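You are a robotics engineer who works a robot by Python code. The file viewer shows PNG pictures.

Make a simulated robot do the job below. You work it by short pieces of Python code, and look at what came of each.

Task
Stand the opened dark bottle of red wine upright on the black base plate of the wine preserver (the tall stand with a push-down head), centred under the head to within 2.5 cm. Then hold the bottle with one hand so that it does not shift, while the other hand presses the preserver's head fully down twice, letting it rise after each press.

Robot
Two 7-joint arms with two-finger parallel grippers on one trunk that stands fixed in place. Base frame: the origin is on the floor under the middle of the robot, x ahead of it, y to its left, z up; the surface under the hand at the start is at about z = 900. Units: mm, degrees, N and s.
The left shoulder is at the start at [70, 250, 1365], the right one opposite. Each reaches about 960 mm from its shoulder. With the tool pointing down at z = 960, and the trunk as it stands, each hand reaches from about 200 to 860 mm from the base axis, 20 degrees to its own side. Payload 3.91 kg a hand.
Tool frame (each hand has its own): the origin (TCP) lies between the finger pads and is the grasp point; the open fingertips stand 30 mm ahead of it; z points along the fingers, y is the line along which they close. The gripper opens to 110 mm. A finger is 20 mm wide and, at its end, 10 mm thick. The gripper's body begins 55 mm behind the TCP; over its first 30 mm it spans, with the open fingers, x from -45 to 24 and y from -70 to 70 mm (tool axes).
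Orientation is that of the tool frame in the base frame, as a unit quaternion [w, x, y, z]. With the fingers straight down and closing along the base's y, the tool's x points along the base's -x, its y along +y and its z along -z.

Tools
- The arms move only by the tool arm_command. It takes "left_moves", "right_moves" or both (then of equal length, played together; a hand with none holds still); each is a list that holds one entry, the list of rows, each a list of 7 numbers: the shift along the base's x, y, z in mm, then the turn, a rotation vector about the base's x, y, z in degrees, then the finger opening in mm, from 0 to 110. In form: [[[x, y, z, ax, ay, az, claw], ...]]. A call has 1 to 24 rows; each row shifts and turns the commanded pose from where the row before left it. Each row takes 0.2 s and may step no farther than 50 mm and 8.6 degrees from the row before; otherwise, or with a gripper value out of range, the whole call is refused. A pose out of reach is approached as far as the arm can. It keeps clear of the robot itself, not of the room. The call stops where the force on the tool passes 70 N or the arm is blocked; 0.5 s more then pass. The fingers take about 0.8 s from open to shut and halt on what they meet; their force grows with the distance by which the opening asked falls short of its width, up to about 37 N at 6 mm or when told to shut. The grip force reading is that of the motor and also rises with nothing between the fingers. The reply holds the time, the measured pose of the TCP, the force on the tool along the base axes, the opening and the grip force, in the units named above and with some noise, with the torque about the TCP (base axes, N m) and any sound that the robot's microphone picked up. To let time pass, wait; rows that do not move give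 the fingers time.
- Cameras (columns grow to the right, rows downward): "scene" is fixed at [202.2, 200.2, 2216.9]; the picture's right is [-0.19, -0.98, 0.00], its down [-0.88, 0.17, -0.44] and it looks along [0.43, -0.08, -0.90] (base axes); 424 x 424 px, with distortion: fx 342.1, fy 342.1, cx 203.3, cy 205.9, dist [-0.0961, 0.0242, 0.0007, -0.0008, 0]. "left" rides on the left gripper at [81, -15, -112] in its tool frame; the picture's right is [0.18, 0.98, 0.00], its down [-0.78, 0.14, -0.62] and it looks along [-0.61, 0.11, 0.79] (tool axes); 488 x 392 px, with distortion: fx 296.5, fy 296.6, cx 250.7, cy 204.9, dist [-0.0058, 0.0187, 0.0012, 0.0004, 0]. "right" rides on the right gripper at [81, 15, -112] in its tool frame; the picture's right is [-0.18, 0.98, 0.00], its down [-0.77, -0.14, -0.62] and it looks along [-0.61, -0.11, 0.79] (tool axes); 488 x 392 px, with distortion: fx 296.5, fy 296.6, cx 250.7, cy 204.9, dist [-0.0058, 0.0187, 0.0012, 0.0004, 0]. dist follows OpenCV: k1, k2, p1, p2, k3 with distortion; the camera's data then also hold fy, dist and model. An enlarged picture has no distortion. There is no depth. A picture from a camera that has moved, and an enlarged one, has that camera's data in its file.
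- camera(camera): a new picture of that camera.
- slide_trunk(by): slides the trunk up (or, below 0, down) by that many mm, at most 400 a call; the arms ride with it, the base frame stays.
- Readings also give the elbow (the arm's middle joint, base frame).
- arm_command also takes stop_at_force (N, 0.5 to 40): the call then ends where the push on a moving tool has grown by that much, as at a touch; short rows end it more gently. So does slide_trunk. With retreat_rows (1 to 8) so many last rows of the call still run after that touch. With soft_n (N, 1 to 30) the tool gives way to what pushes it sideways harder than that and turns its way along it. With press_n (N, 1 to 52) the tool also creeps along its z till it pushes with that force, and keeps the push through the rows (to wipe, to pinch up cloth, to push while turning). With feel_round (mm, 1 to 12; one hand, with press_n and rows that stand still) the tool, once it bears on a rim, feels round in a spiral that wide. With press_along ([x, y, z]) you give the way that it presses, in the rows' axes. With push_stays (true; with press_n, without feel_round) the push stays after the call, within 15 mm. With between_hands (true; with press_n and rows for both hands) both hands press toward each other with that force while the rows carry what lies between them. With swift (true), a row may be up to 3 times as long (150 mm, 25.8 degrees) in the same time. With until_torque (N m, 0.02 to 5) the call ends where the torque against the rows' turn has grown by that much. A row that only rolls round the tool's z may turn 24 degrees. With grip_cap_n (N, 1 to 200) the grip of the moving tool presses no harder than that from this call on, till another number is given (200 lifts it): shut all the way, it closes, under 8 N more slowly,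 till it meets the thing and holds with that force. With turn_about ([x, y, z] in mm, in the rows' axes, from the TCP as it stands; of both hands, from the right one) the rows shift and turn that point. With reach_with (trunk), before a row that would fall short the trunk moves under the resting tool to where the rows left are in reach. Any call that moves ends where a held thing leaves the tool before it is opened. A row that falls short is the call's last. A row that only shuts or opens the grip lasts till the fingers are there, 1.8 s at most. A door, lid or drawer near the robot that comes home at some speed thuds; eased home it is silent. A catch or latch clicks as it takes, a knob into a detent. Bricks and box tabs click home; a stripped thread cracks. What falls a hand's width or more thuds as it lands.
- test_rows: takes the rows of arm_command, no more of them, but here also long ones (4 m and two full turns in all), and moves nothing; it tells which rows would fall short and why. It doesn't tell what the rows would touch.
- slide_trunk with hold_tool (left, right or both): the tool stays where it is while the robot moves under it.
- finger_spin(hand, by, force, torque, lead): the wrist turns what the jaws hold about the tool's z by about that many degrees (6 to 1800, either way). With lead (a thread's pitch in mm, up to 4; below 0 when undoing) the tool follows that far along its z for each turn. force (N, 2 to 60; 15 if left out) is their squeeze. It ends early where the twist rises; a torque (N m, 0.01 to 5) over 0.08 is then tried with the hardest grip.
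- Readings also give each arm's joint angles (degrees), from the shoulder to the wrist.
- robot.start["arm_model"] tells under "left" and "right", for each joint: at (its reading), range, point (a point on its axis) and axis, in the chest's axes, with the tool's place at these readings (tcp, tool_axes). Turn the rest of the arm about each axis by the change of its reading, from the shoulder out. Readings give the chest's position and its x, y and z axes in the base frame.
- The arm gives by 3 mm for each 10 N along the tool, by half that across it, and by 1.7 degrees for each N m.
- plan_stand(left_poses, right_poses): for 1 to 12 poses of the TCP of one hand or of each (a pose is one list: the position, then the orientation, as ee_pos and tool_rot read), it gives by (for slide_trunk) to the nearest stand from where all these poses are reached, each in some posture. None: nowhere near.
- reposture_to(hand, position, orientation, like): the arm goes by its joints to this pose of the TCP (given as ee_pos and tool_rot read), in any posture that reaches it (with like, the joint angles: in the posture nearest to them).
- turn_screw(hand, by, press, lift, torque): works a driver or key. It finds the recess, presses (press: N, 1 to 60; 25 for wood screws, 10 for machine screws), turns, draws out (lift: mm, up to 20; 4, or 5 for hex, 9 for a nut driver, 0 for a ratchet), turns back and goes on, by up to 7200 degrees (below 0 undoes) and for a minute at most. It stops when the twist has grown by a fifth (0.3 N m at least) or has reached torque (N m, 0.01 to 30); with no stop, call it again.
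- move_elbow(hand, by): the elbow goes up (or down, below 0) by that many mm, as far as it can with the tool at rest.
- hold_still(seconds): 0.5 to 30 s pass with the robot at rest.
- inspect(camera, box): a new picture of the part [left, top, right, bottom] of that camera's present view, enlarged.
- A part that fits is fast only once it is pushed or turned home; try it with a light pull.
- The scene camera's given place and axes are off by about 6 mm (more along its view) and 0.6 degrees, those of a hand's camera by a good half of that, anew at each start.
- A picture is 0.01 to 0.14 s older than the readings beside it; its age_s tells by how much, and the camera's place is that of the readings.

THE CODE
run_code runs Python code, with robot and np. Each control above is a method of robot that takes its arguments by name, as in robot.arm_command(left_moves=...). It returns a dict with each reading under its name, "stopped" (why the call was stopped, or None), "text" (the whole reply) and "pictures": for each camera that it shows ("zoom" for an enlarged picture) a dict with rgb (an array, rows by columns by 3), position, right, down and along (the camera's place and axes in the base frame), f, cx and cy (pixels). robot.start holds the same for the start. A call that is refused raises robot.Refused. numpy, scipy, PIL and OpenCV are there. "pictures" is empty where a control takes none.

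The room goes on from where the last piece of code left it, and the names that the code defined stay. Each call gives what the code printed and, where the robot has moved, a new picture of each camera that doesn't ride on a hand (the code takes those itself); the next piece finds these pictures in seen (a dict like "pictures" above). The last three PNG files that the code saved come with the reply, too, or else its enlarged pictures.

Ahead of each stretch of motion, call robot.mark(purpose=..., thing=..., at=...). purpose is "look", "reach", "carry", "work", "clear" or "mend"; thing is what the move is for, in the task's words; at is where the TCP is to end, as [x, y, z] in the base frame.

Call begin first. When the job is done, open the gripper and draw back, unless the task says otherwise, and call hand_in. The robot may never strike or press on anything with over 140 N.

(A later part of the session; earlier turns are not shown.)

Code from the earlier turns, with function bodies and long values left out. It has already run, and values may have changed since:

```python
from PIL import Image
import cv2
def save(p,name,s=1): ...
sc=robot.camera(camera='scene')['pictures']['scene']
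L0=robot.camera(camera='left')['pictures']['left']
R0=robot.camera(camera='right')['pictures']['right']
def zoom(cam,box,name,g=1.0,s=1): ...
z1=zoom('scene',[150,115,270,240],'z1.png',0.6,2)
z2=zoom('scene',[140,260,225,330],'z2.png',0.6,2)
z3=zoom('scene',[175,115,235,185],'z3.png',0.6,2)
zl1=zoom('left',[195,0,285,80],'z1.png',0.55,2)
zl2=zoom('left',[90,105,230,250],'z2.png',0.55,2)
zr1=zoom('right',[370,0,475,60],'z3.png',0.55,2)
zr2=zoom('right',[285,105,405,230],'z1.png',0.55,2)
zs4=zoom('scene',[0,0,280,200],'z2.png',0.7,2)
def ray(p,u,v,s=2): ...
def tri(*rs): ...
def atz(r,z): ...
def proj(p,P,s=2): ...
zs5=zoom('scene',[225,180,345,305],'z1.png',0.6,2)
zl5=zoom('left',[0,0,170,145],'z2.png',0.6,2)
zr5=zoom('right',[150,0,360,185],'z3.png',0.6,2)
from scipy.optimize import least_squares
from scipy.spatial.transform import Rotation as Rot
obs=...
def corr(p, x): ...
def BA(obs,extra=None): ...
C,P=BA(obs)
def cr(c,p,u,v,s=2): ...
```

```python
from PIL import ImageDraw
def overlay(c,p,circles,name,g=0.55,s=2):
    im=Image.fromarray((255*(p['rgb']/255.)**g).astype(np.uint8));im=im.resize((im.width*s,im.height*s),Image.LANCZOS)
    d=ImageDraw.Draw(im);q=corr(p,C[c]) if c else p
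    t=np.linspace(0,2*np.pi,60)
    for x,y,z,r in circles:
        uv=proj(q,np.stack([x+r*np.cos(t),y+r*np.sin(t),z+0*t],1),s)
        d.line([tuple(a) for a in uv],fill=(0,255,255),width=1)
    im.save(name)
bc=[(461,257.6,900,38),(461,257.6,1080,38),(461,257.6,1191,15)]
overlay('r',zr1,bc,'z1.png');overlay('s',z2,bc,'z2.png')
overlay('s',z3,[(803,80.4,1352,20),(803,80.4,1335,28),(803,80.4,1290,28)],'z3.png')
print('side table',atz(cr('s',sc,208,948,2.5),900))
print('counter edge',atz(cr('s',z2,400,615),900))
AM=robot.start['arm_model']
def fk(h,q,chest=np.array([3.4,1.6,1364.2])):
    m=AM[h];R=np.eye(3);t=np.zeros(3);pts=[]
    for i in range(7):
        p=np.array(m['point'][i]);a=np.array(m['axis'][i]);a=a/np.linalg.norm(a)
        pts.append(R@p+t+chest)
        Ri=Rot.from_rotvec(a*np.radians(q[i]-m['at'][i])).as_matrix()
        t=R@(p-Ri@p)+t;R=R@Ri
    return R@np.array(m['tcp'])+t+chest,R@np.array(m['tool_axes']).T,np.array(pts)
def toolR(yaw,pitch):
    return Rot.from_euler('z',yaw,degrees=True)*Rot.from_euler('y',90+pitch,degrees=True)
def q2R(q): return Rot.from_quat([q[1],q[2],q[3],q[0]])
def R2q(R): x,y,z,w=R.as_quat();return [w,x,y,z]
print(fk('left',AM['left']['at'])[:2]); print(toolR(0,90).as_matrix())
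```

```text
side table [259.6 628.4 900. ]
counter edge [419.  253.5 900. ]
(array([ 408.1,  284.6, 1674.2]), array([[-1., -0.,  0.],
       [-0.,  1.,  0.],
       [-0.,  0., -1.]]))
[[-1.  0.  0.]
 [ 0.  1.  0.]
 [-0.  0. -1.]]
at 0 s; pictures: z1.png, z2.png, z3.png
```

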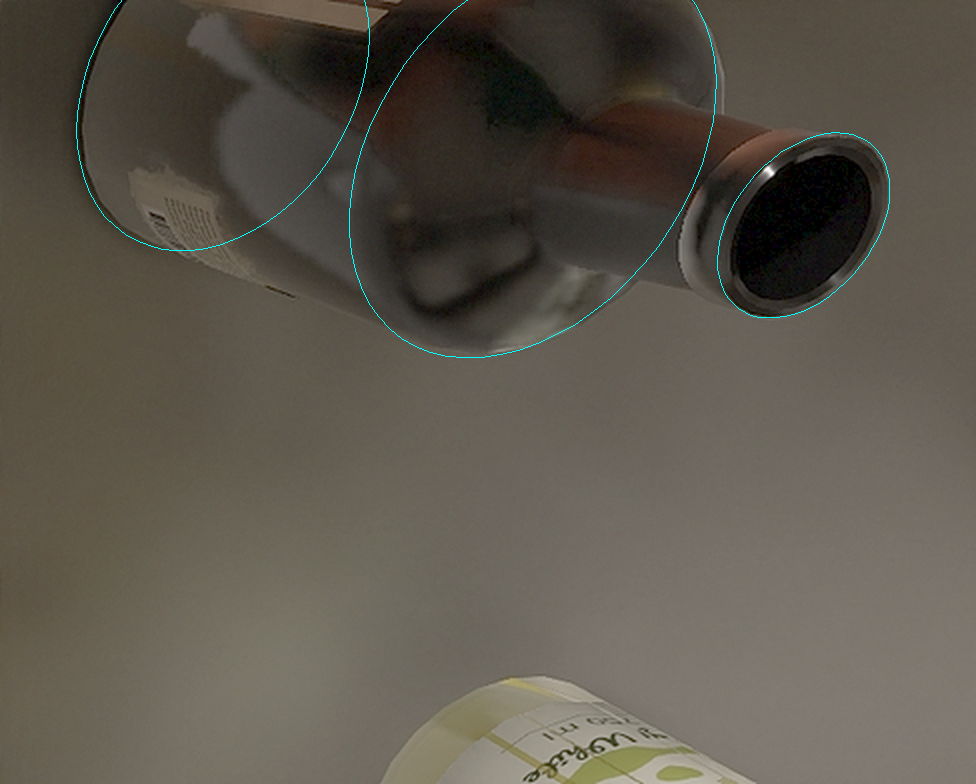

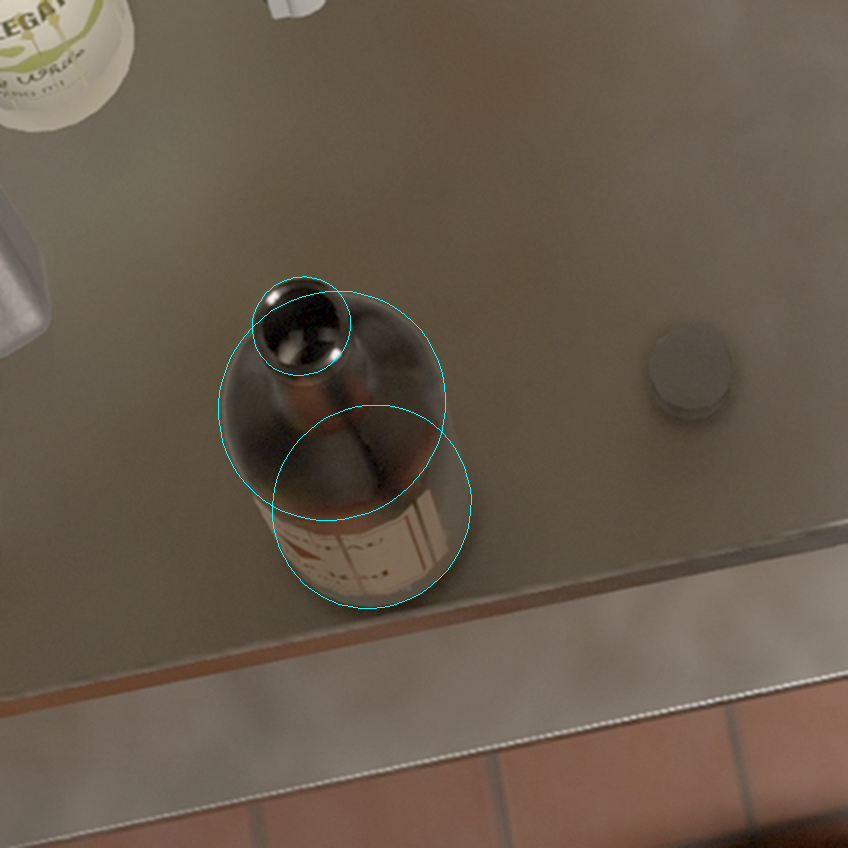

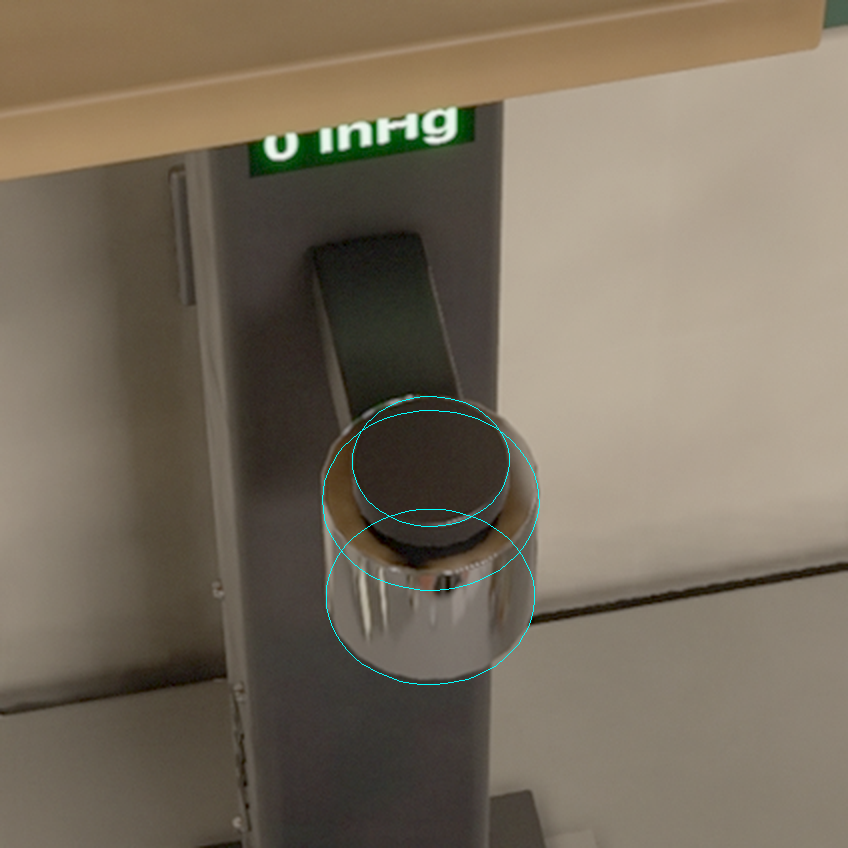

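```python
S=robot.start
def rows_from(poses,p0,R0,claw):
    rows=[];p=np.array(p0,float);R=R0
    for i,(pp,RR) in enumerate(poses):
        c=claw[i] if hasattr(claw,'__len__') else claw
        rows.append([*map(float,np.array(pp)-p),*map(float,(RR*R.inv()).as_rotvec(degrees=True)),float(c)])
        p=np.array(pp,float);R=RR
    return rows
def ease(n,a=3):
    w=np.minimum(1,np.minimum(np.arange(1,n+1),np.arange(n,0,-1))/(a+.5));return np.cumsum(w)/w.sum()
def line(p0,R0,p1,R1,n,a=2,via=None):
    p0=np.array(p0,float);p1=np.array(p1,float);rv=(R1*R0.inv()).as_rotvec()
    out=[]
    for s in ease(n,a):
        p=p0+(p1-p0)*s if via is None else (1-s)**2*p0+2*s*(1-s)*np.array(via)+s*s*p1
        out.append((p,Rot.from_rotvec(rv*s)*R0))
    return out
def ik(h,p,R,q0,chest=np.array([3.4,1.6,1364.2])):
    rg=np.array(AM[h]['range']);q0=np.clip(q0,rg[:,0]+.01,rg[:,1]-.01);mid=rg.mean(1);hw=(rg[:,1]-rg[:,0])/2
    def f(q):
        a,M,_=fk(h,q,chest)
        return np.concatenate([(a-p),5*Rot.from_matrix(M@R.as_matrix().T).as_rotvec(degrees=True),0.1*(q-q0),0.7*((q-mid)/hw)**5])
    s=least_squares(f,q0,bounds=(rg[:,0],rg[:,1]));return s.x,np.linalg.norm(s.fun[:6])
def sim(h,poses,q,every=3,chest=np.array([3.4,1.6,1364.2])):
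    for i,(p,R) in enumerate(poses):
        q,e=ik(h,p,R,q,chest)
        if i%every==every-1 or i==len(poses)-1:
            pts=fk(h,q,chest)[2];print(i,p,q,round(e,1),'el',pts[3],'wr',pts[5])
    return q
B=np.array([461,257.6])
pL0=np.array(S['left_ee_pos']);RL0=q2R(S['left_tool_rot']);pR0=np.array(S['right_ee_pos']);RR0=q2R(S['right_tool_rot'])
for yaw in (-35,-50,-65):
    Rg=toolR(yaw,10);zt=Rg.apply([0,0,1]);G=np.array([*B,1030]);pre=G-105*zt
    a=line(pL0,RL0,pre,Rg,18);b=line(pre,Rg,G,Rg,3,0);c=line(G,Rg,[803,80,1060],toolR(-28,10),9,0)
    print('yaw',yaw);sim('left',a+b+c,S['left_joint angles'])
    print(robot.test_rows(left_moves=[rows_from(a+b[-1:]+c[2::3],pL0,RL0,110)])['text'])
Rp=toolR(25,30);zt=Rp.apply([0,0,1])
K=np.array([803,80,1352.]);top=K-30*zt+[0,0,25]
a=line(pR0,RR0,top-[110,50,0],Rp,12);b=line(a[-1][0],Rp,top,Rp,3,0);c=line(top,Rp,top-[0,0,120],Rp,3,0)
sim('right',a+b+c,S['right_joint angles'])
print(robot.test_rows(right_moves=[rows_from(a+b+c,pR0,RR0,0)])['text'])
```

```text
yaw -35
2 [ 408.7  290.  1587.9] [ -3.7 135.   43.6 102.6 140.9 -95.8  36.4] 0.0 el [ 102.3  523.9 1656. ] wr [ 374.6  302.3 1774.4]
5 [ 401.8  295.7 1473.9] [ -0.1 118.1  39.5 125.9 124.1 -77.5  41.4] 0.0 el [  85.1  597.5 1565. ] wr [ 325.4  327.  1645. ]
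8 [ 395.   301.4 1359.9] [ -0.1  93.6  31.8 144.   96.5 -71.1  44.4] 2.1 el [  86.9  649.4 1400.5] wr [ 285.3  354.7 1505.6]
11 [ 388.2  307.  1245.9] [-18.4  59.7  32.6 144.   77.3 -65.4  14.1] 46.1 el [  25.5  601.9 1177.2] wr [ 292.1  416.9 1356. ]
14 [ 381.3  312.7 1131.8] [-39.2  35.4  25.7 143.8  69.  -40.6 -21.2] 0.1 el [-118.5  489.7 1104.3] wr [ 230.2  406.8 1198.2]
17 [ 376.3  316.9 1048.2] [-39.5  23.   20.5 129.5  97.9 -37.8 -69.2] 0.1 el [-147.2  413.8 1070.3] wr [ 223.   424.2 1081.3]
20 [ 461.   257.6 1030. ] [-23.3  20.8   6.9 123.4  77.9 -35.4 -55.5] 0.1 el [ -58.3  395.4 1014. ] wr [ 307.7  364.9 1062.9]
23 [ 575.   198.4 1040. ] [ -4.2  11.   -0.5 113.5  57.1 -39.7 -43.3] 0.0 el [ 62.1 327.1 971.7] wr [ 417.5  299.4 1072.9]
26 [ 689.   139.2 1050. ] [ 12.    1.9  -4.4  97.6  45.5 -38.7 -40.3] 0.0 el [173.3 263.2 978.1] wr [ 527.5  233.7 1083. ]
29 [ 803.   80. 1060.] [ 28.2  -4.9  -6.   75.1  40.3 -31.5 -41.1] 0.0 el [ 276.7  214.6 1023.8] wr [ 637.7  167.8 1093. ]
left hand would fall short: row 9, 10, 11, 12, 13, 14, 15, 16, 17, 18, 19, 20, 21, 22 (row 9: joint 4 at its end (1 is at the shoulder); short by 7.0 mm and 1.0 degrees; another posture of the arm reaches the last pose; with reach_with the robot looks for a place from which the rows are in reach)
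yaw -50
2 [ 411.1  292.6 1587.9] [ -4.3 134.1  44.  102.  141.3 -95.9  34.5] 0.0 el [ 105.4  528.1 1651.7] wr [ 378.7  309.9 1774.3]
5 [ 407.6  302.  1473.9] [ -1.9 115.5  40.2 124.  125.8 -77.9  35.5] 0.0 el [  90.7  606.2 1548.5] wr [ 336.5  346.  1644.5]
8 [ 404.1  311.3 1359.9] [ -3.4  88.5  34.6 140.  101.7 -71.6  32.1] 0.1 el [  86.4  651.  1365.2] wr [ 303.2  384.2 1503.4]
11 [ 400.6  320.6 1245.9] [-19.4  56.4  35.3 144.   84.7 -66.8   4.5] 4.4 el [  15.6  590.7 1160. ] wr [ 285.2  425.6 1353.2]
14 [ 397.1  330.  1131.8] [-29.9  34.3  29.2 134.8  91.  -56.3 -39.9] 0.1 el [ -76.2  484.8 1074.4] wr [ 272.3  457.3 1197.3]
17 [ 394.5  336.8 1048.2] [-28.5  22.9  25.7 120.4 104.4 -61.6 -73. ] 0.0 el [ -87.5  414.8 1035. ] wr [ 274.2  480.1 1081.2]
20 [ 461.   257.6 1030. ] [-17.7  19.8  11.5 117.9  90.9 -54.9 -67. ] 0.0 el [ -24.5  390.4 1001.4] wr [ 340.7  400.9 1063. ]
23 [ 575.   198.4 1040. ] [ -1.5  12.5   1.7 110.   70.6 -48.5 -54.2] 0.0 el [ 80.5 338.3 974.1] wr [ 437.4  325.2 1072.9]
26 [ 689.   139.2 1050. ] [ 13.1   2.3  -2.8  96.1  53.2 -43.  -47.3] 0.0 el [180.8 266.6 980.3] wr [ 536.3  247.4 1083. ]
29 [ 803.   80. 1060.] [ 28.1  -7.1  -3.   75.1  40.3 -33.  -44.5] 0.0 el [ 275.   200.3 1024.6] wr [ 637.8  167.8 1093. ]
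left hand would fall short: row 11, 12, 13, 14, 15 (row 11: joint 4 at its end (1 is at the shoulder); short by 29.0 mm and 4.0 degrees; another posture of the arm reaches the last pose; with reach_with the robot looks for a place from which the rows are in reach)
yaw -65
2 [ 414.2  294.6 1587.9] [ -5.2 133.5  44.3 101.2 142.  -96.1  32.6] 0.0 el [ 109.3  531.2 1648.1] wr [ 384.   316.8 1774.2]
5 [ 414.8  306.6 1473.9] [ -4.3 113.9  41.2 121.6 128.1 -78.2  29.5] 0.0 el [  97.5  611.2 1537.5] wr [ 350.9  362.6 1643.8]
8 [ 415.5  318.6 1359.9] [ -7.2  87.9  35.9 134.9 108.8 -69.9  19.8] 0.0 el [  85.6  651.1 1360.2] wr [ 328.8  410.1 1502. ]
11 [ 416.2  330.5 1245.9] [-18.3  60.2  33.2 136.5  98.1 -65.6  -9. ] 0.1 el [  26.7  603.5 1179.9] wr [ 320.   455.8 1351.5]
14 [ 416.8  342.5 1131.8] [-22.4  40.5  26.2 124.9 104.8 -65.6 -50.1] 0.1 el [ -26.5  517.7 1082.1] wr [ 325.4  496.2 1196.1]
17 [ 417.3  351.3 1048.2] [-19.7  31.1  21.8 110.1 112.6 -74.1 -77.6] 0.0 el [ -25.6  464.3 1039.7] wr [ 338.2  520.9 1081.2]
20 [ 461.   257.6 1030. ] [-12.1  26.1   8.8 111.2 101.6 -66.2 -73.3] 0.0 el [  15.1  429.6 1010.6] wr [ 381.9  427.2 1063. ]
23 [ 575.   198.4 1040. ] [  1.8  18.3  -0.7 105.6  82.7 -53.5 -60.7] 0.0 el [102.5 376.5 985.9] wr [ 461.5  347.2 1072.9]
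26 [ 689.   139.2 1050. ] [ 14.7   7.1  -5.8  94.3  61.2 -43.7 -49.8] 0.0 el [190.8 298.5 986. ] wr [ 546.3  260.3 1082.9]
29 [ 803.   80. 1060.] [ 28.1  -6.   -4.5  75.1  40.4 -32.2 -42.8] 0.0 el [ 275.9  207.6 1024.1] wr [ 637.8  167.9 1092.9]
every row is in reach
2 [ 466.1  -77.  1626.6] [ 151.6   23.7 -105.1   85.3  -44.4   97.6 -124.6] 0.0 el [ 251.9 -392.1 1691.4] wr [ 425.5  -87.8 1812. ]
5 [ 540.5  -41.9 1540.8] [ 145.2   25.1 -107.8   97.1  -63.1   73.5 -123.5] 0.0 el [ 285.5 -401.6 1665.7] wr [ 449.9  -71.9 1705.1]
8 [ 614.9   -6.7 1455. ] [ 137.2   23.4 -114.2  103.9  -90.7   51.1 -113. ] 0.1 el [ 329.4 -391.4 1634.4] wr [ 485.1  -59.1 1583.5]
11 [ 669.5   19.  1392. ] [ 126.4   21.5 -116.3  103.8 -122.1   42.7  -97.9] 0.0 el [ 379.3 -379.4 1582.9] wr [ 520.3  -50.5 1487.1]
14 [ 779.5   69.  1392. ] [ 119.     9.8 -116.1   77.7 -110.6   35.5 -114.3] 0.1 el [ 421.1 -299.7 1550.3] wr [ 630.2   -0.5 1486.9]
17 [ 779.5   69.  1272. ] [ 108.    10.4 -116.9   80.7 -131.9   35.5  -99.5] 0.1 el [ 449.6 -303.7 1479.7] wr [ 630.4   -0.5 1367.1]
every row is in reach
at 0 s; pictures: scene
```

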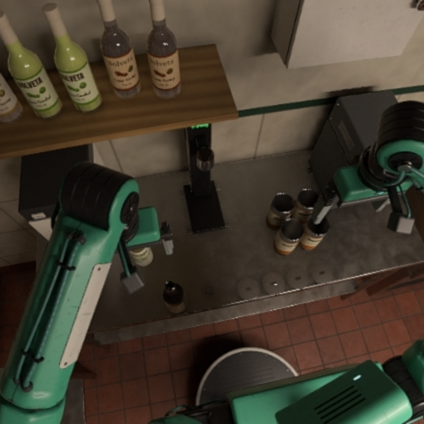

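```python
za=zoom('scene',[0,300,124,424],'z1.png',0.6,2)
zb=zoom('left',[380,0,488,90],'z2.png',0.6,2)
for z in (700,800,900,1000,1200): 
    Pp=atz(cr('s',sc,208,948,2.5),z);print(Pp,proj(corr(zb,C['l']),Pp))
print(proj(sc,[85,651,1360],1),proj(sc,[338,521,1081],1))
```

```text
[268.1 693.4 700. ] [ 187.2 -186.8]
[263.8 660.9 800. ] [ 224.5 -224. ]
[259.6 628.4 900. ] [ 270.9 -270.3]
[ 255.3  595.9 1000. ] [ 330.5 -329.6]
[ 246.7  530.8 1200. ] [ 519.6 -518. ]
[  7.  465.8] [ 95.  344.1]
at 0 s; pictures: z1.png, z2.png
```

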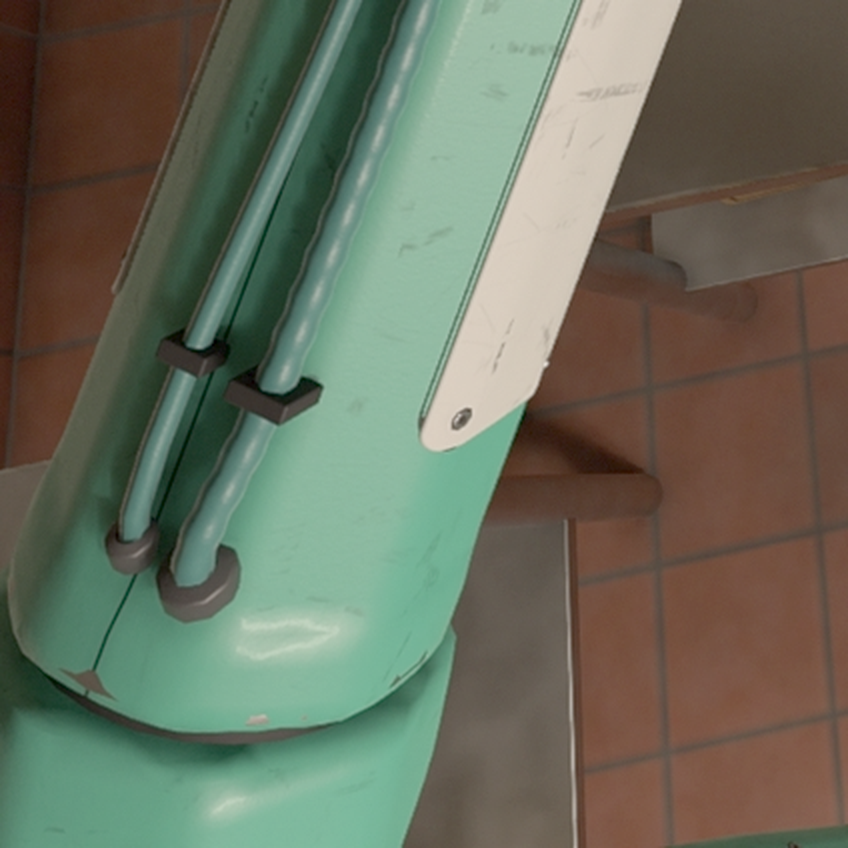

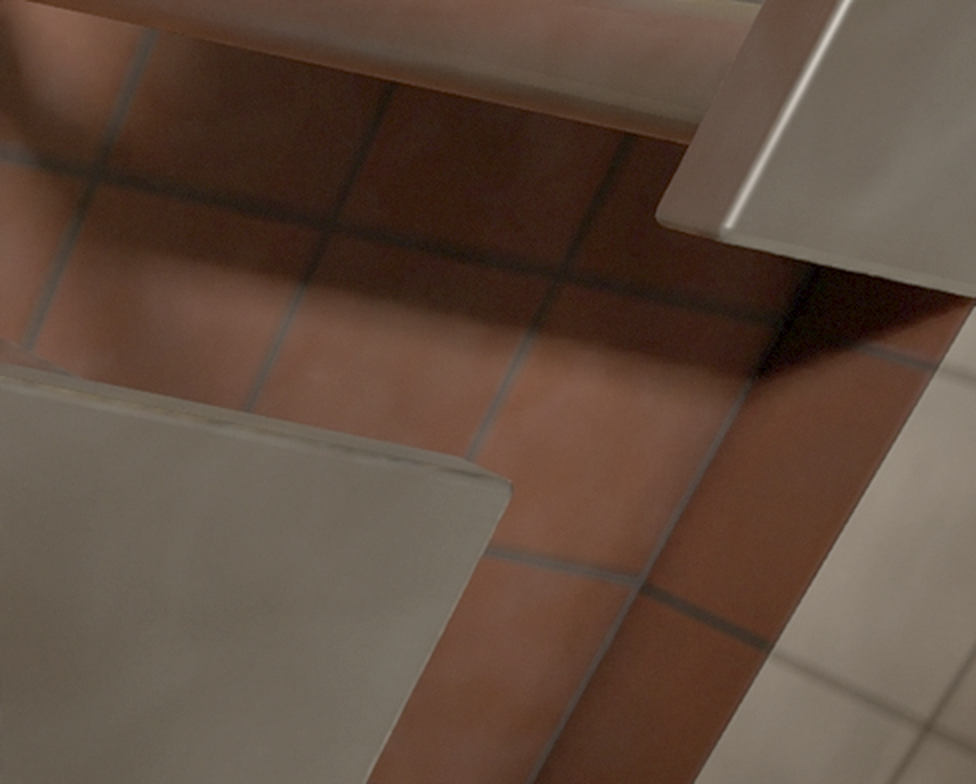

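```python
Rg=toolR(-64,10);ztL=Rg.apply([0,0,1]);G=np.array([*B,1030]);pre=G-105*ztL
a=line(pL0,RL0,pre,Rg,18)
rows=rows_from(a,pL0,RL0,110)
print(np.linalg.norm(np.array(rows)[:,:3],axis=1).max(),np.linalg.norm(np.array(rows)[:,3:6],axis=1).max())
t=robot.test_rows(left_moves=[rows])['text'];print(t)
if t.startswith('every'):
    robot.mark(purpose='reach',thing='opened dark bottle of red wine',at=G.tolist())
    r=robot.arm_command(left_moves=[rows]);print(r['text'])
    cL=(pre.copy(),Rg)
    L1=robot.camera(camera='left')['pictures']['left']
    overlay('l',L1,[(*B,900,37),(*B,1030,37),(*B,1080,37),(*B,1191,15),(803,80.4,1352,20),(803,80.4,1292,28)],'z1.png')
```

```text
38.20873887806724 6.026659258014908
every row is in reach
t: 4.6
left_ee_pos: [414.3, 346.5, 1048.3]
left_tool_rot: [0.544, 0.405, 0.652, -0.339]
left_wrist_force: [-0.1, 0.8, -0.5]
left_ft_torque: [0.01, 0.06, 0.0]
left_width: 110.2
left_grip_force: 0.1
left_joint angles: [-21.0, 30.5, 22.4, 111.9, 111.7, -72.8, -76.8]
left_elbow: [-32.0, 459.5, 1040.9]
right_ee_pos: [411.6, -102.6, 1689.5]
right_tool_rot: [0.0, 0.001, 1.0, 0.0]
right_wrist_force: [0.0, 0.3, -0.7]
right_ft_torque: [0.01, 0.01, 0.02]
right_width: 110.3
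right_grip_force: 0.1
right_joint angles: [155.6, 21.8, -104.8, 75.6, -32.5, 115.2, -120.8]
right_elbow: [229.3, -385.1, 1710.0]
left joints allow a turn about the tool's z of: [100.0, -280.0]
trunk travel left (down, up): [-800.0, 140.0]
chest position: [2.4, 2.5, 1364.3]
chest axes: [[1.0, 0.0, -0.002], [0.0, 1.0, -0.0009], [0.002, 0.0009, 1.0]]
at 5 s; pictures: scene, z1.png
```

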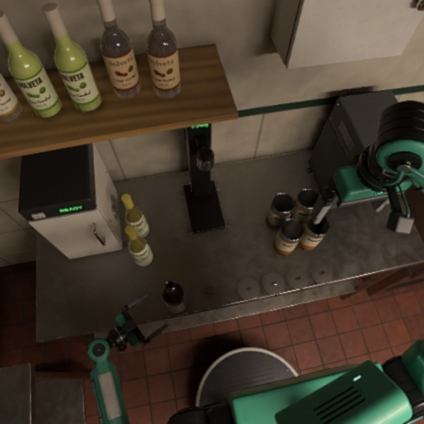

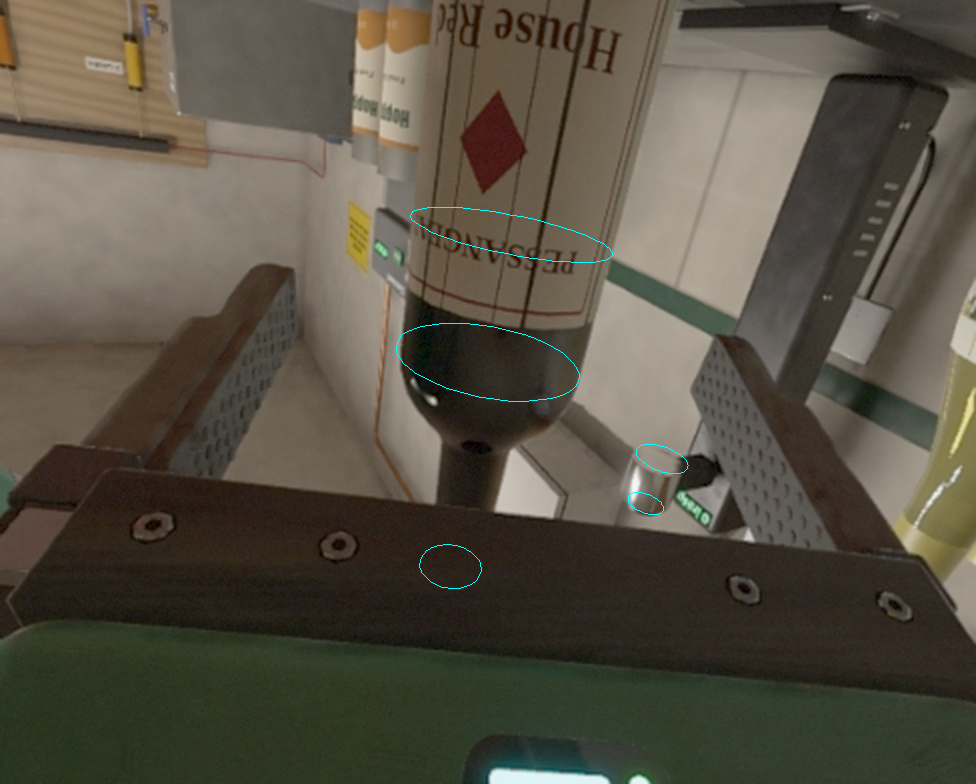

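```python
zl6=zoom('left',[295,205,385,275],'z1.png',0.8,2)
zl7=zoom('left',[330,0,488,80],'z2.png',0.7,2)
overlay('l',zl6,[(803,80.4,1352,20),(803,80.4,1292,28),(803,80.4,1342,28)],'z3.png',0.8)
```

```text
at 5 s; pictures: z1.png, z2.png, z3.png
```

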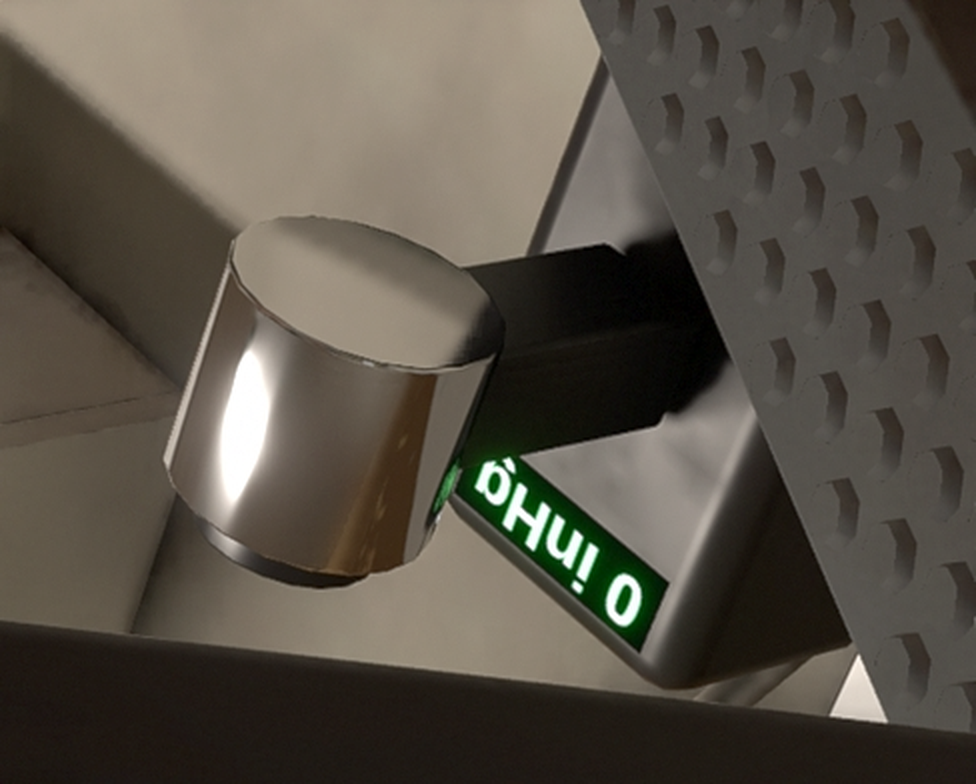

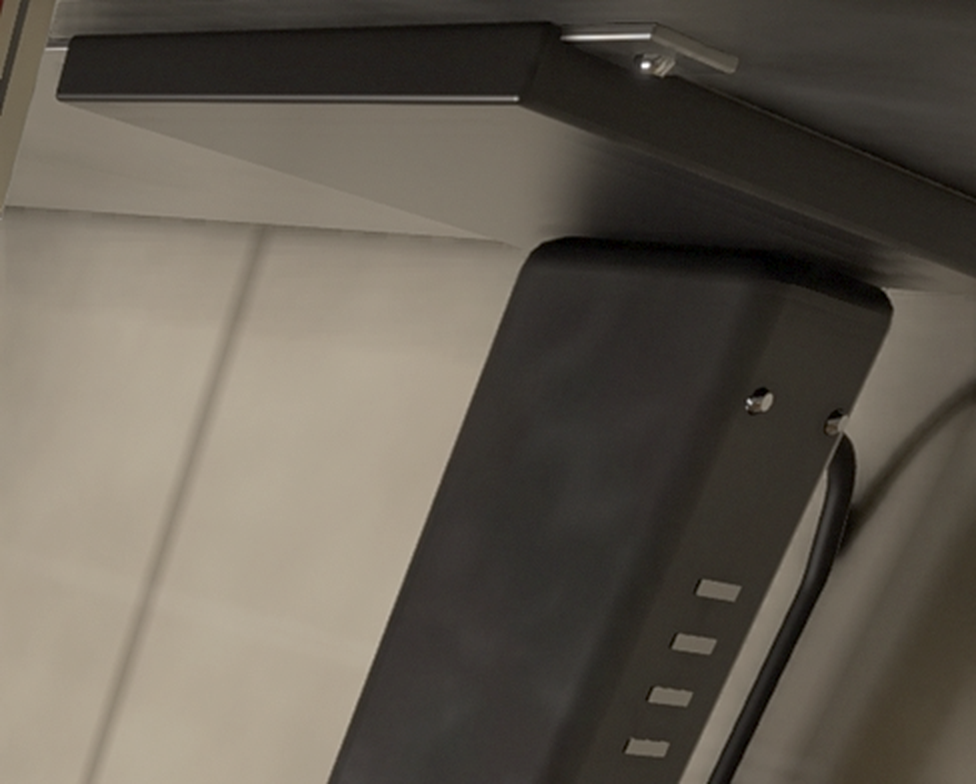

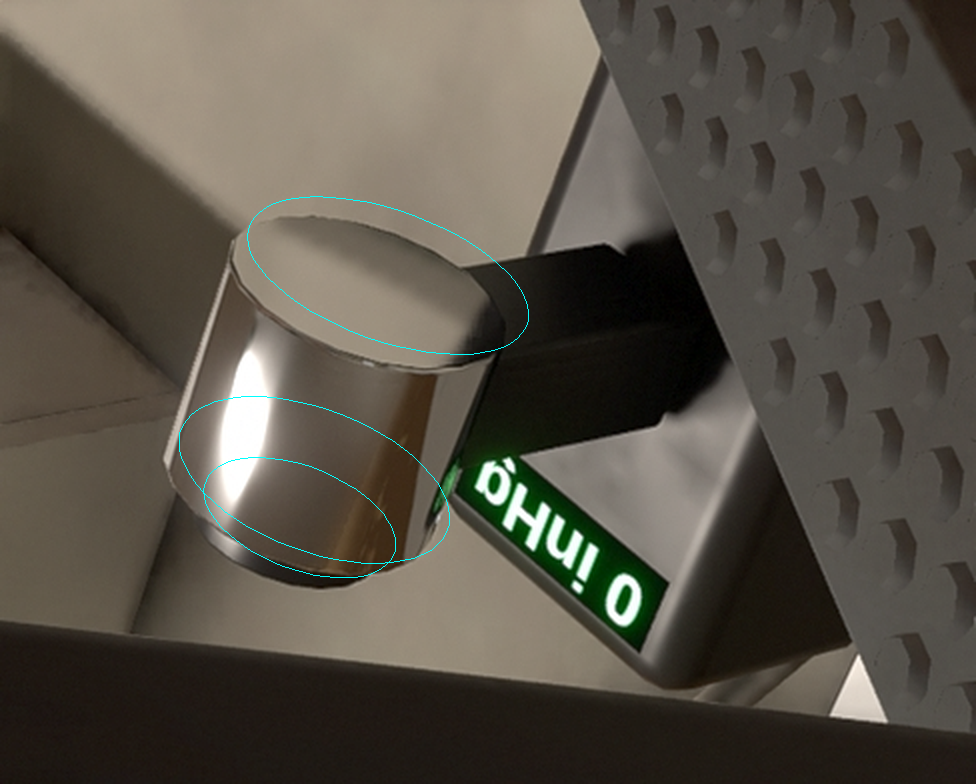

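```python
obs['pFL'].append(('l',zl7,521,100));obs['pFR'].append(('l',zl7,57,99));obs['sFL'].append(('l',zl7,655,70))
obs['hb']=[('s',z3,430,591),('l',zl6,368,292)]
obs['ht']=[('s',z3,431,484),('l',zl6,298,492)]
obs['disp1']=[('s',z3,250,177),('l',zl6,668,583)]
obs['dispR']=[('s',z3,282,148),('l',zl6,623,601)]
C,P=BA(obs)
for k in C: print(k,np.round(C[k],2).tolist())
for k in P: print(k,P[k])
print(atz(cr('s',z3,431,461),1355))
B=P['mouth'][:2].copy()
overlay('l',L1,[(*B,980,37),(*B,1030,37),(*B,1065,37),(*B,1150,15)],'z1.png')
```

```text
cost 15.797131069344967 150 1.9888242748887663
s [0.39, -0.36, 1.51, 0.27, -0.24, 0.39]
l [-0.93, -1.75, 2.76, -0.04, 0.19, 0.25]
r [0.96, 1.12, -5.97, 0.16, 0.16, 0.09]
sFL [746.7 163.8 904. ]
sFR [746.7   0.1 904.1]
sBL [924.8 163.6 904.1]
sBR [926.    0.9 904.1]
pFL [728.1 150.7 913.2]
pFR [728.6  13.5 913.3]
pBL [955.4 151.4 913.3]
pBR [955.1  13.6 913.2]
mouth [ 459.8  258.7 1193.2]
cap [481.6 131.1 929.8]
lid1 [462.  -18.9 907.2]
lid2 [ 462.3 -118.7  907.2]
lid3 [ 462.3 -218.   907.2]
lid4 [ 462.8 -317.8  907.2]
can1 [ 600.6 -197.1 1081.5]
can2 [ 709.9 -196.6 1081.7]
can3 [ 599.1 -294.9 1085.2]
can4 [ 711.1 -296.3 1080.3]
hb [ 799.6   81.7 1296.3]
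ht [ 799.9   81.6 1345.4]
disp1 [ 889.2  110.8 1365.7]
dispR [ 888.5  102.7 1376.5]
[ 799.9   81.2 1355. ]
at 5 s; pictures: z1.png
```

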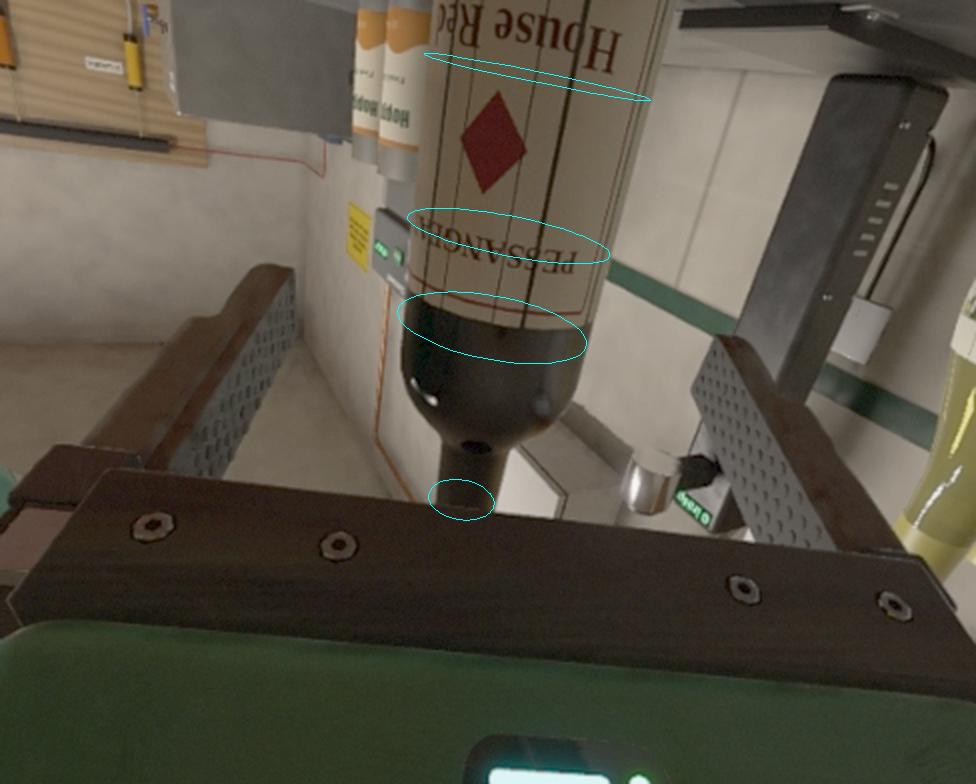

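```python
B=np.array([461.3,259.0]);G=np.array([*B,1030])
b=line(cL[0],cL[1],G,Rg,5,2)
rows=rows_from(b,cL[0],cL[1],[110,110,110,105,98])
robot.mark(purpose='reach',thing='opened dark bottle of red wine',at=G.tolist())
rows+= [[0,0,0,0,0,0,0]]
r=robot.arm_command(left_moves=[rows]);print(r['text'])
cL=(G.copy(),Rg)
L2=robot.camera(camera='left')['pictures']['left'];save(L2,'z1.png',2)
zz=zoom('scene',[120,250,220,350],'z2.png',0.6,2)
zr3=zoom('right',[370,0,475,60],'z3.png',0.55,2)
```

```text
t: 7.0
left_ee_pos: [460.4, 257.2, 1031.8]
left_tool_rot: [0.545, 0.404, 0.651, -0.342]
left_wrist_force: [0.7, 0.7, 3.1]
left_ft_torque: [-0.07, -0.14, 0.05]
left_width: 68.7
left_grip_force: 37.4
left_joint angles: [-12.9, 26.1, 9.1, 112.5, 101.2, -65.0, -72.4]
left_elbow: [6.2, 431.2, 1014.0]
right_ee_pos: [411.3, -103.0, 1689.5]
right_tool_rot: [0.0, 0.0, 1.0, 0.0]
right_wrist_force: [0.8, -0.7, -0.9]
right_ft_torque: [0.02, -0.03, 0.0]
right_width: 110.3
right_grip_force: 0.0
right_joint angles: [155.6, 21.8, -104.8, 75.7, -32.4, 115.1, -120.8]
right_elbow: [229.3, -385.1, 1710.0]
left joints allow a turn about the tool's z of: [100.0, -280.0]
trunk travel left (down, up): [-800.0, 140.0]
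chest position: [2.4, 2.2, 1364.3]
chest axes: [[1.0, 0.0, -0.002], [0.0, 1.0, -0.0007], [0.002, 0.0007, 1.0]]
at 7 s; pictures: scene, z1.png, z2.png, z3.png
```

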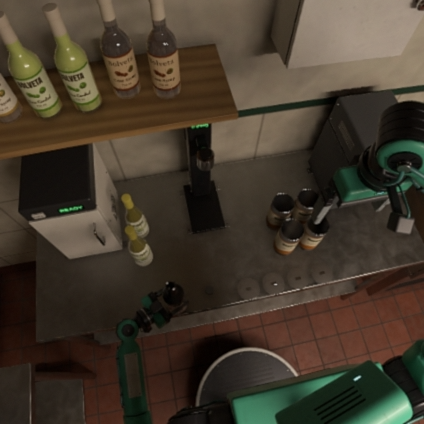

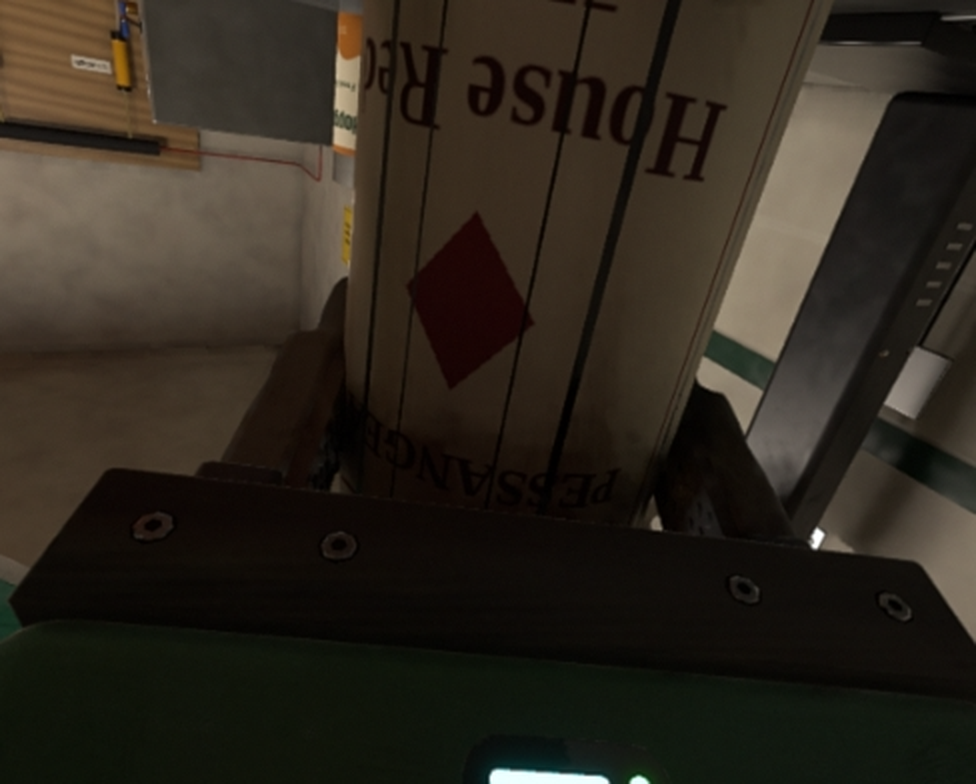

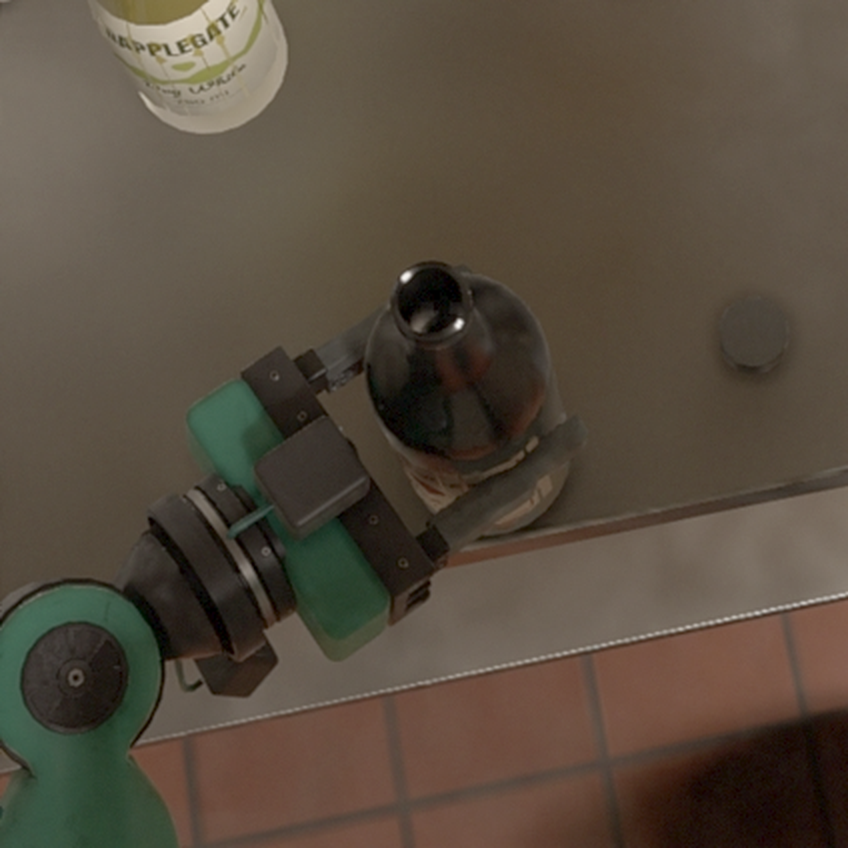

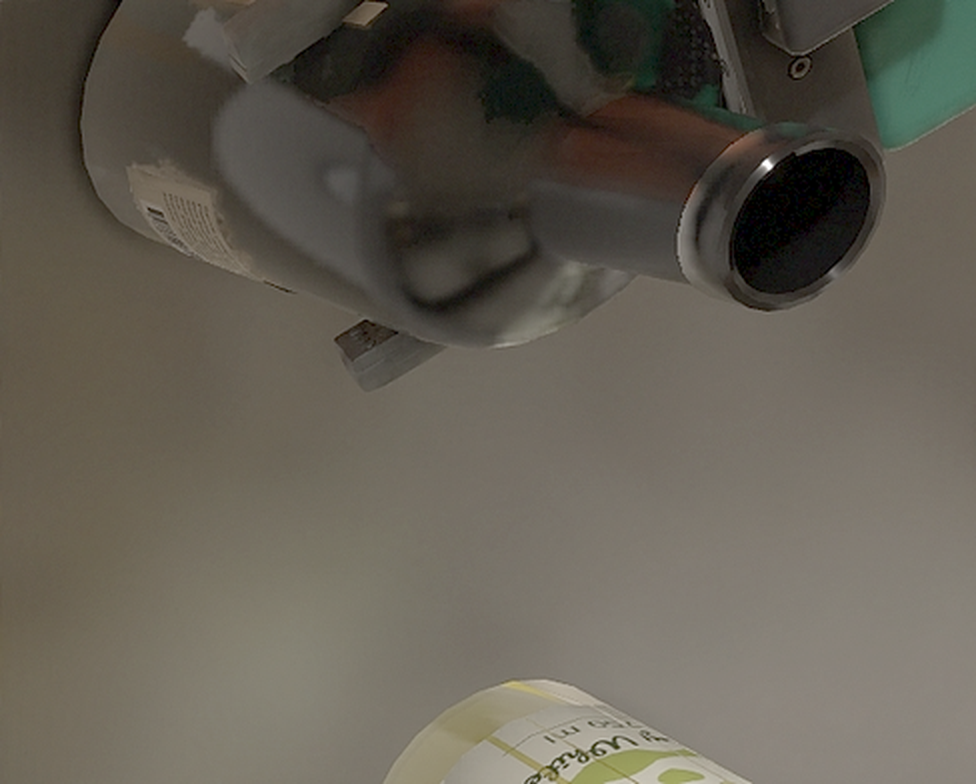

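```python
H=np.array([800,81.6])
n=17;ss=np.concatenate([[0,0.004],0.004+0.996*ease(n-2,4)])
zs=1030+np.array([8,20,30,37,40,42,42,42,42,42,41,39,36,33,30,27,25])
via=np.array([600,150.])
car=[]
for s,z in zip(ss,zs):
    xy=(1-s)**2*B+2*s*(1-s)*via+s*s*H
    k=1-(1-s)**1.8
    car.append((np.array([*xy,z]),toolR(-64+32*k,10)))
rows=rows_from(car,*cL,0)
print(np.array(rows))
t=robot.test_rows(left_moves=[rows])['text'];print(t)
if t.startswith('every'):
    robot.mark(purpose='carry',thing='opened dark bottle of red wine',at=[*H.tolist(),1042])
    r=robot.arm_command(left_moves=[rows]);print(r['text'])
    cL=car[-1]
    L3=robot.camera(camera='left')['pictures']['left'];save(L3,'z1.png',2)
    zz=zoom('scene',[150,135,260,245],'z2.png',0.6,2)
    zr4=zoom('right',[285,105,405,230],'z3.png',0.55,2)
    dz=r['left_ee_pos'][2]-1031.8
    cs=[(*H,901+dz,36),(*H,1193+dz,14.5),(*H,1355,20)]
    overlay('s',zz,cs,'z2.png');overlay('r',zr4,cs,'z3.png')
```

```text
[[  0.    0.    8.    0.    0.    0.    0. ]
 [  1.1  -0.9  12.    0.    0.    0.2   0. ]
 [  5.4  -4.2  10.    0.   -0.    1.1   0. ]
 [ 10.9  -8.3   7.   -0.   -0.    2.2   0. ]
 [ 16.7 -12.2   3.    0.    0.    3.1   0. ]
 [ 23.  -15.9   2.    0.    0.    3.9   0. ]
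 [ 26.7 -17.3   0.    0.   -0.    4.    0. ]
 [ 27.6 -16.7   0.    0.   -0.    3.6   0. ]
 [ 28.6 -16.    0.   -0.   -0.    3.3   0. ]
 [ 29.5 -15.4   0.    0.    0.    2.9   0. ]
 [ 30.4 -14.8  -1.    0.    0.    2.5   0. ]
 [ 31.4 -14.2  -2.    0.   -0.    2.    0. ]
 [ 32.3 -13.6  -3.    0.    0.    1.6   0. ]
 [ 29.5 -11.6  -3.    0.    0.    1.    0. ]
 [ 22.6  -8.3  -3.    0.   -0.    0.5   0. ]
 [ 15.3  -5.4  -3.    0.    0.    0.2   0. ]
 [  7.7  -2.7  -2.   -0.    0.    0.    0. ]]
every row is in reach
t: 11.0
left_ee_pos: [797.1, 78.9, 1055.2]
left_tool_rot: [0.618, 0.212, 0.737, -0.176]
left_wrist_force: [0.1, -0.1, -8.2]
left_ft_torque: [0.0, -0.01, 0.01]
left_width: 68.7
left_grip_force: 37.3
left_joint angles: [28.2, -0.8, -10.0, 76.2, 47.2, -32.3, -42.6]
left_elbow: [277.0, 243.2, 1020.0]
right_ee_pos: [411.3, -103.9, 1689.6]
right_tool_rot: [0.0, 0.001, 1.0, 0.0]
right_wrist_force: [-0.7, 0.6, -0.5]
right_ft_torque: [-0.01, 0.01, 0.0]
right_width: 110.3
right_grip_force: 0.1
right_joint angles: [155.9, 21.9, -104.6, 75.9, -32.3, 115.2, -120.5]
right_elbow: [230.3, -382.2, 1707.4]
left joints allow a turn about the tool's z of: [340.0, -40.0]
trunk travel left (down, up): [-800.0, 140.0]
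chest position: [5.6, -0.2, 1364.4]
chest axes: [[1.0, 0.0, -0.0043], [0.0, 1.0, 0.0001], [0.0043, -0.0001, 1.0]]
at 11 s; pictures: scene, z1.png, z2.png, z3.png
```

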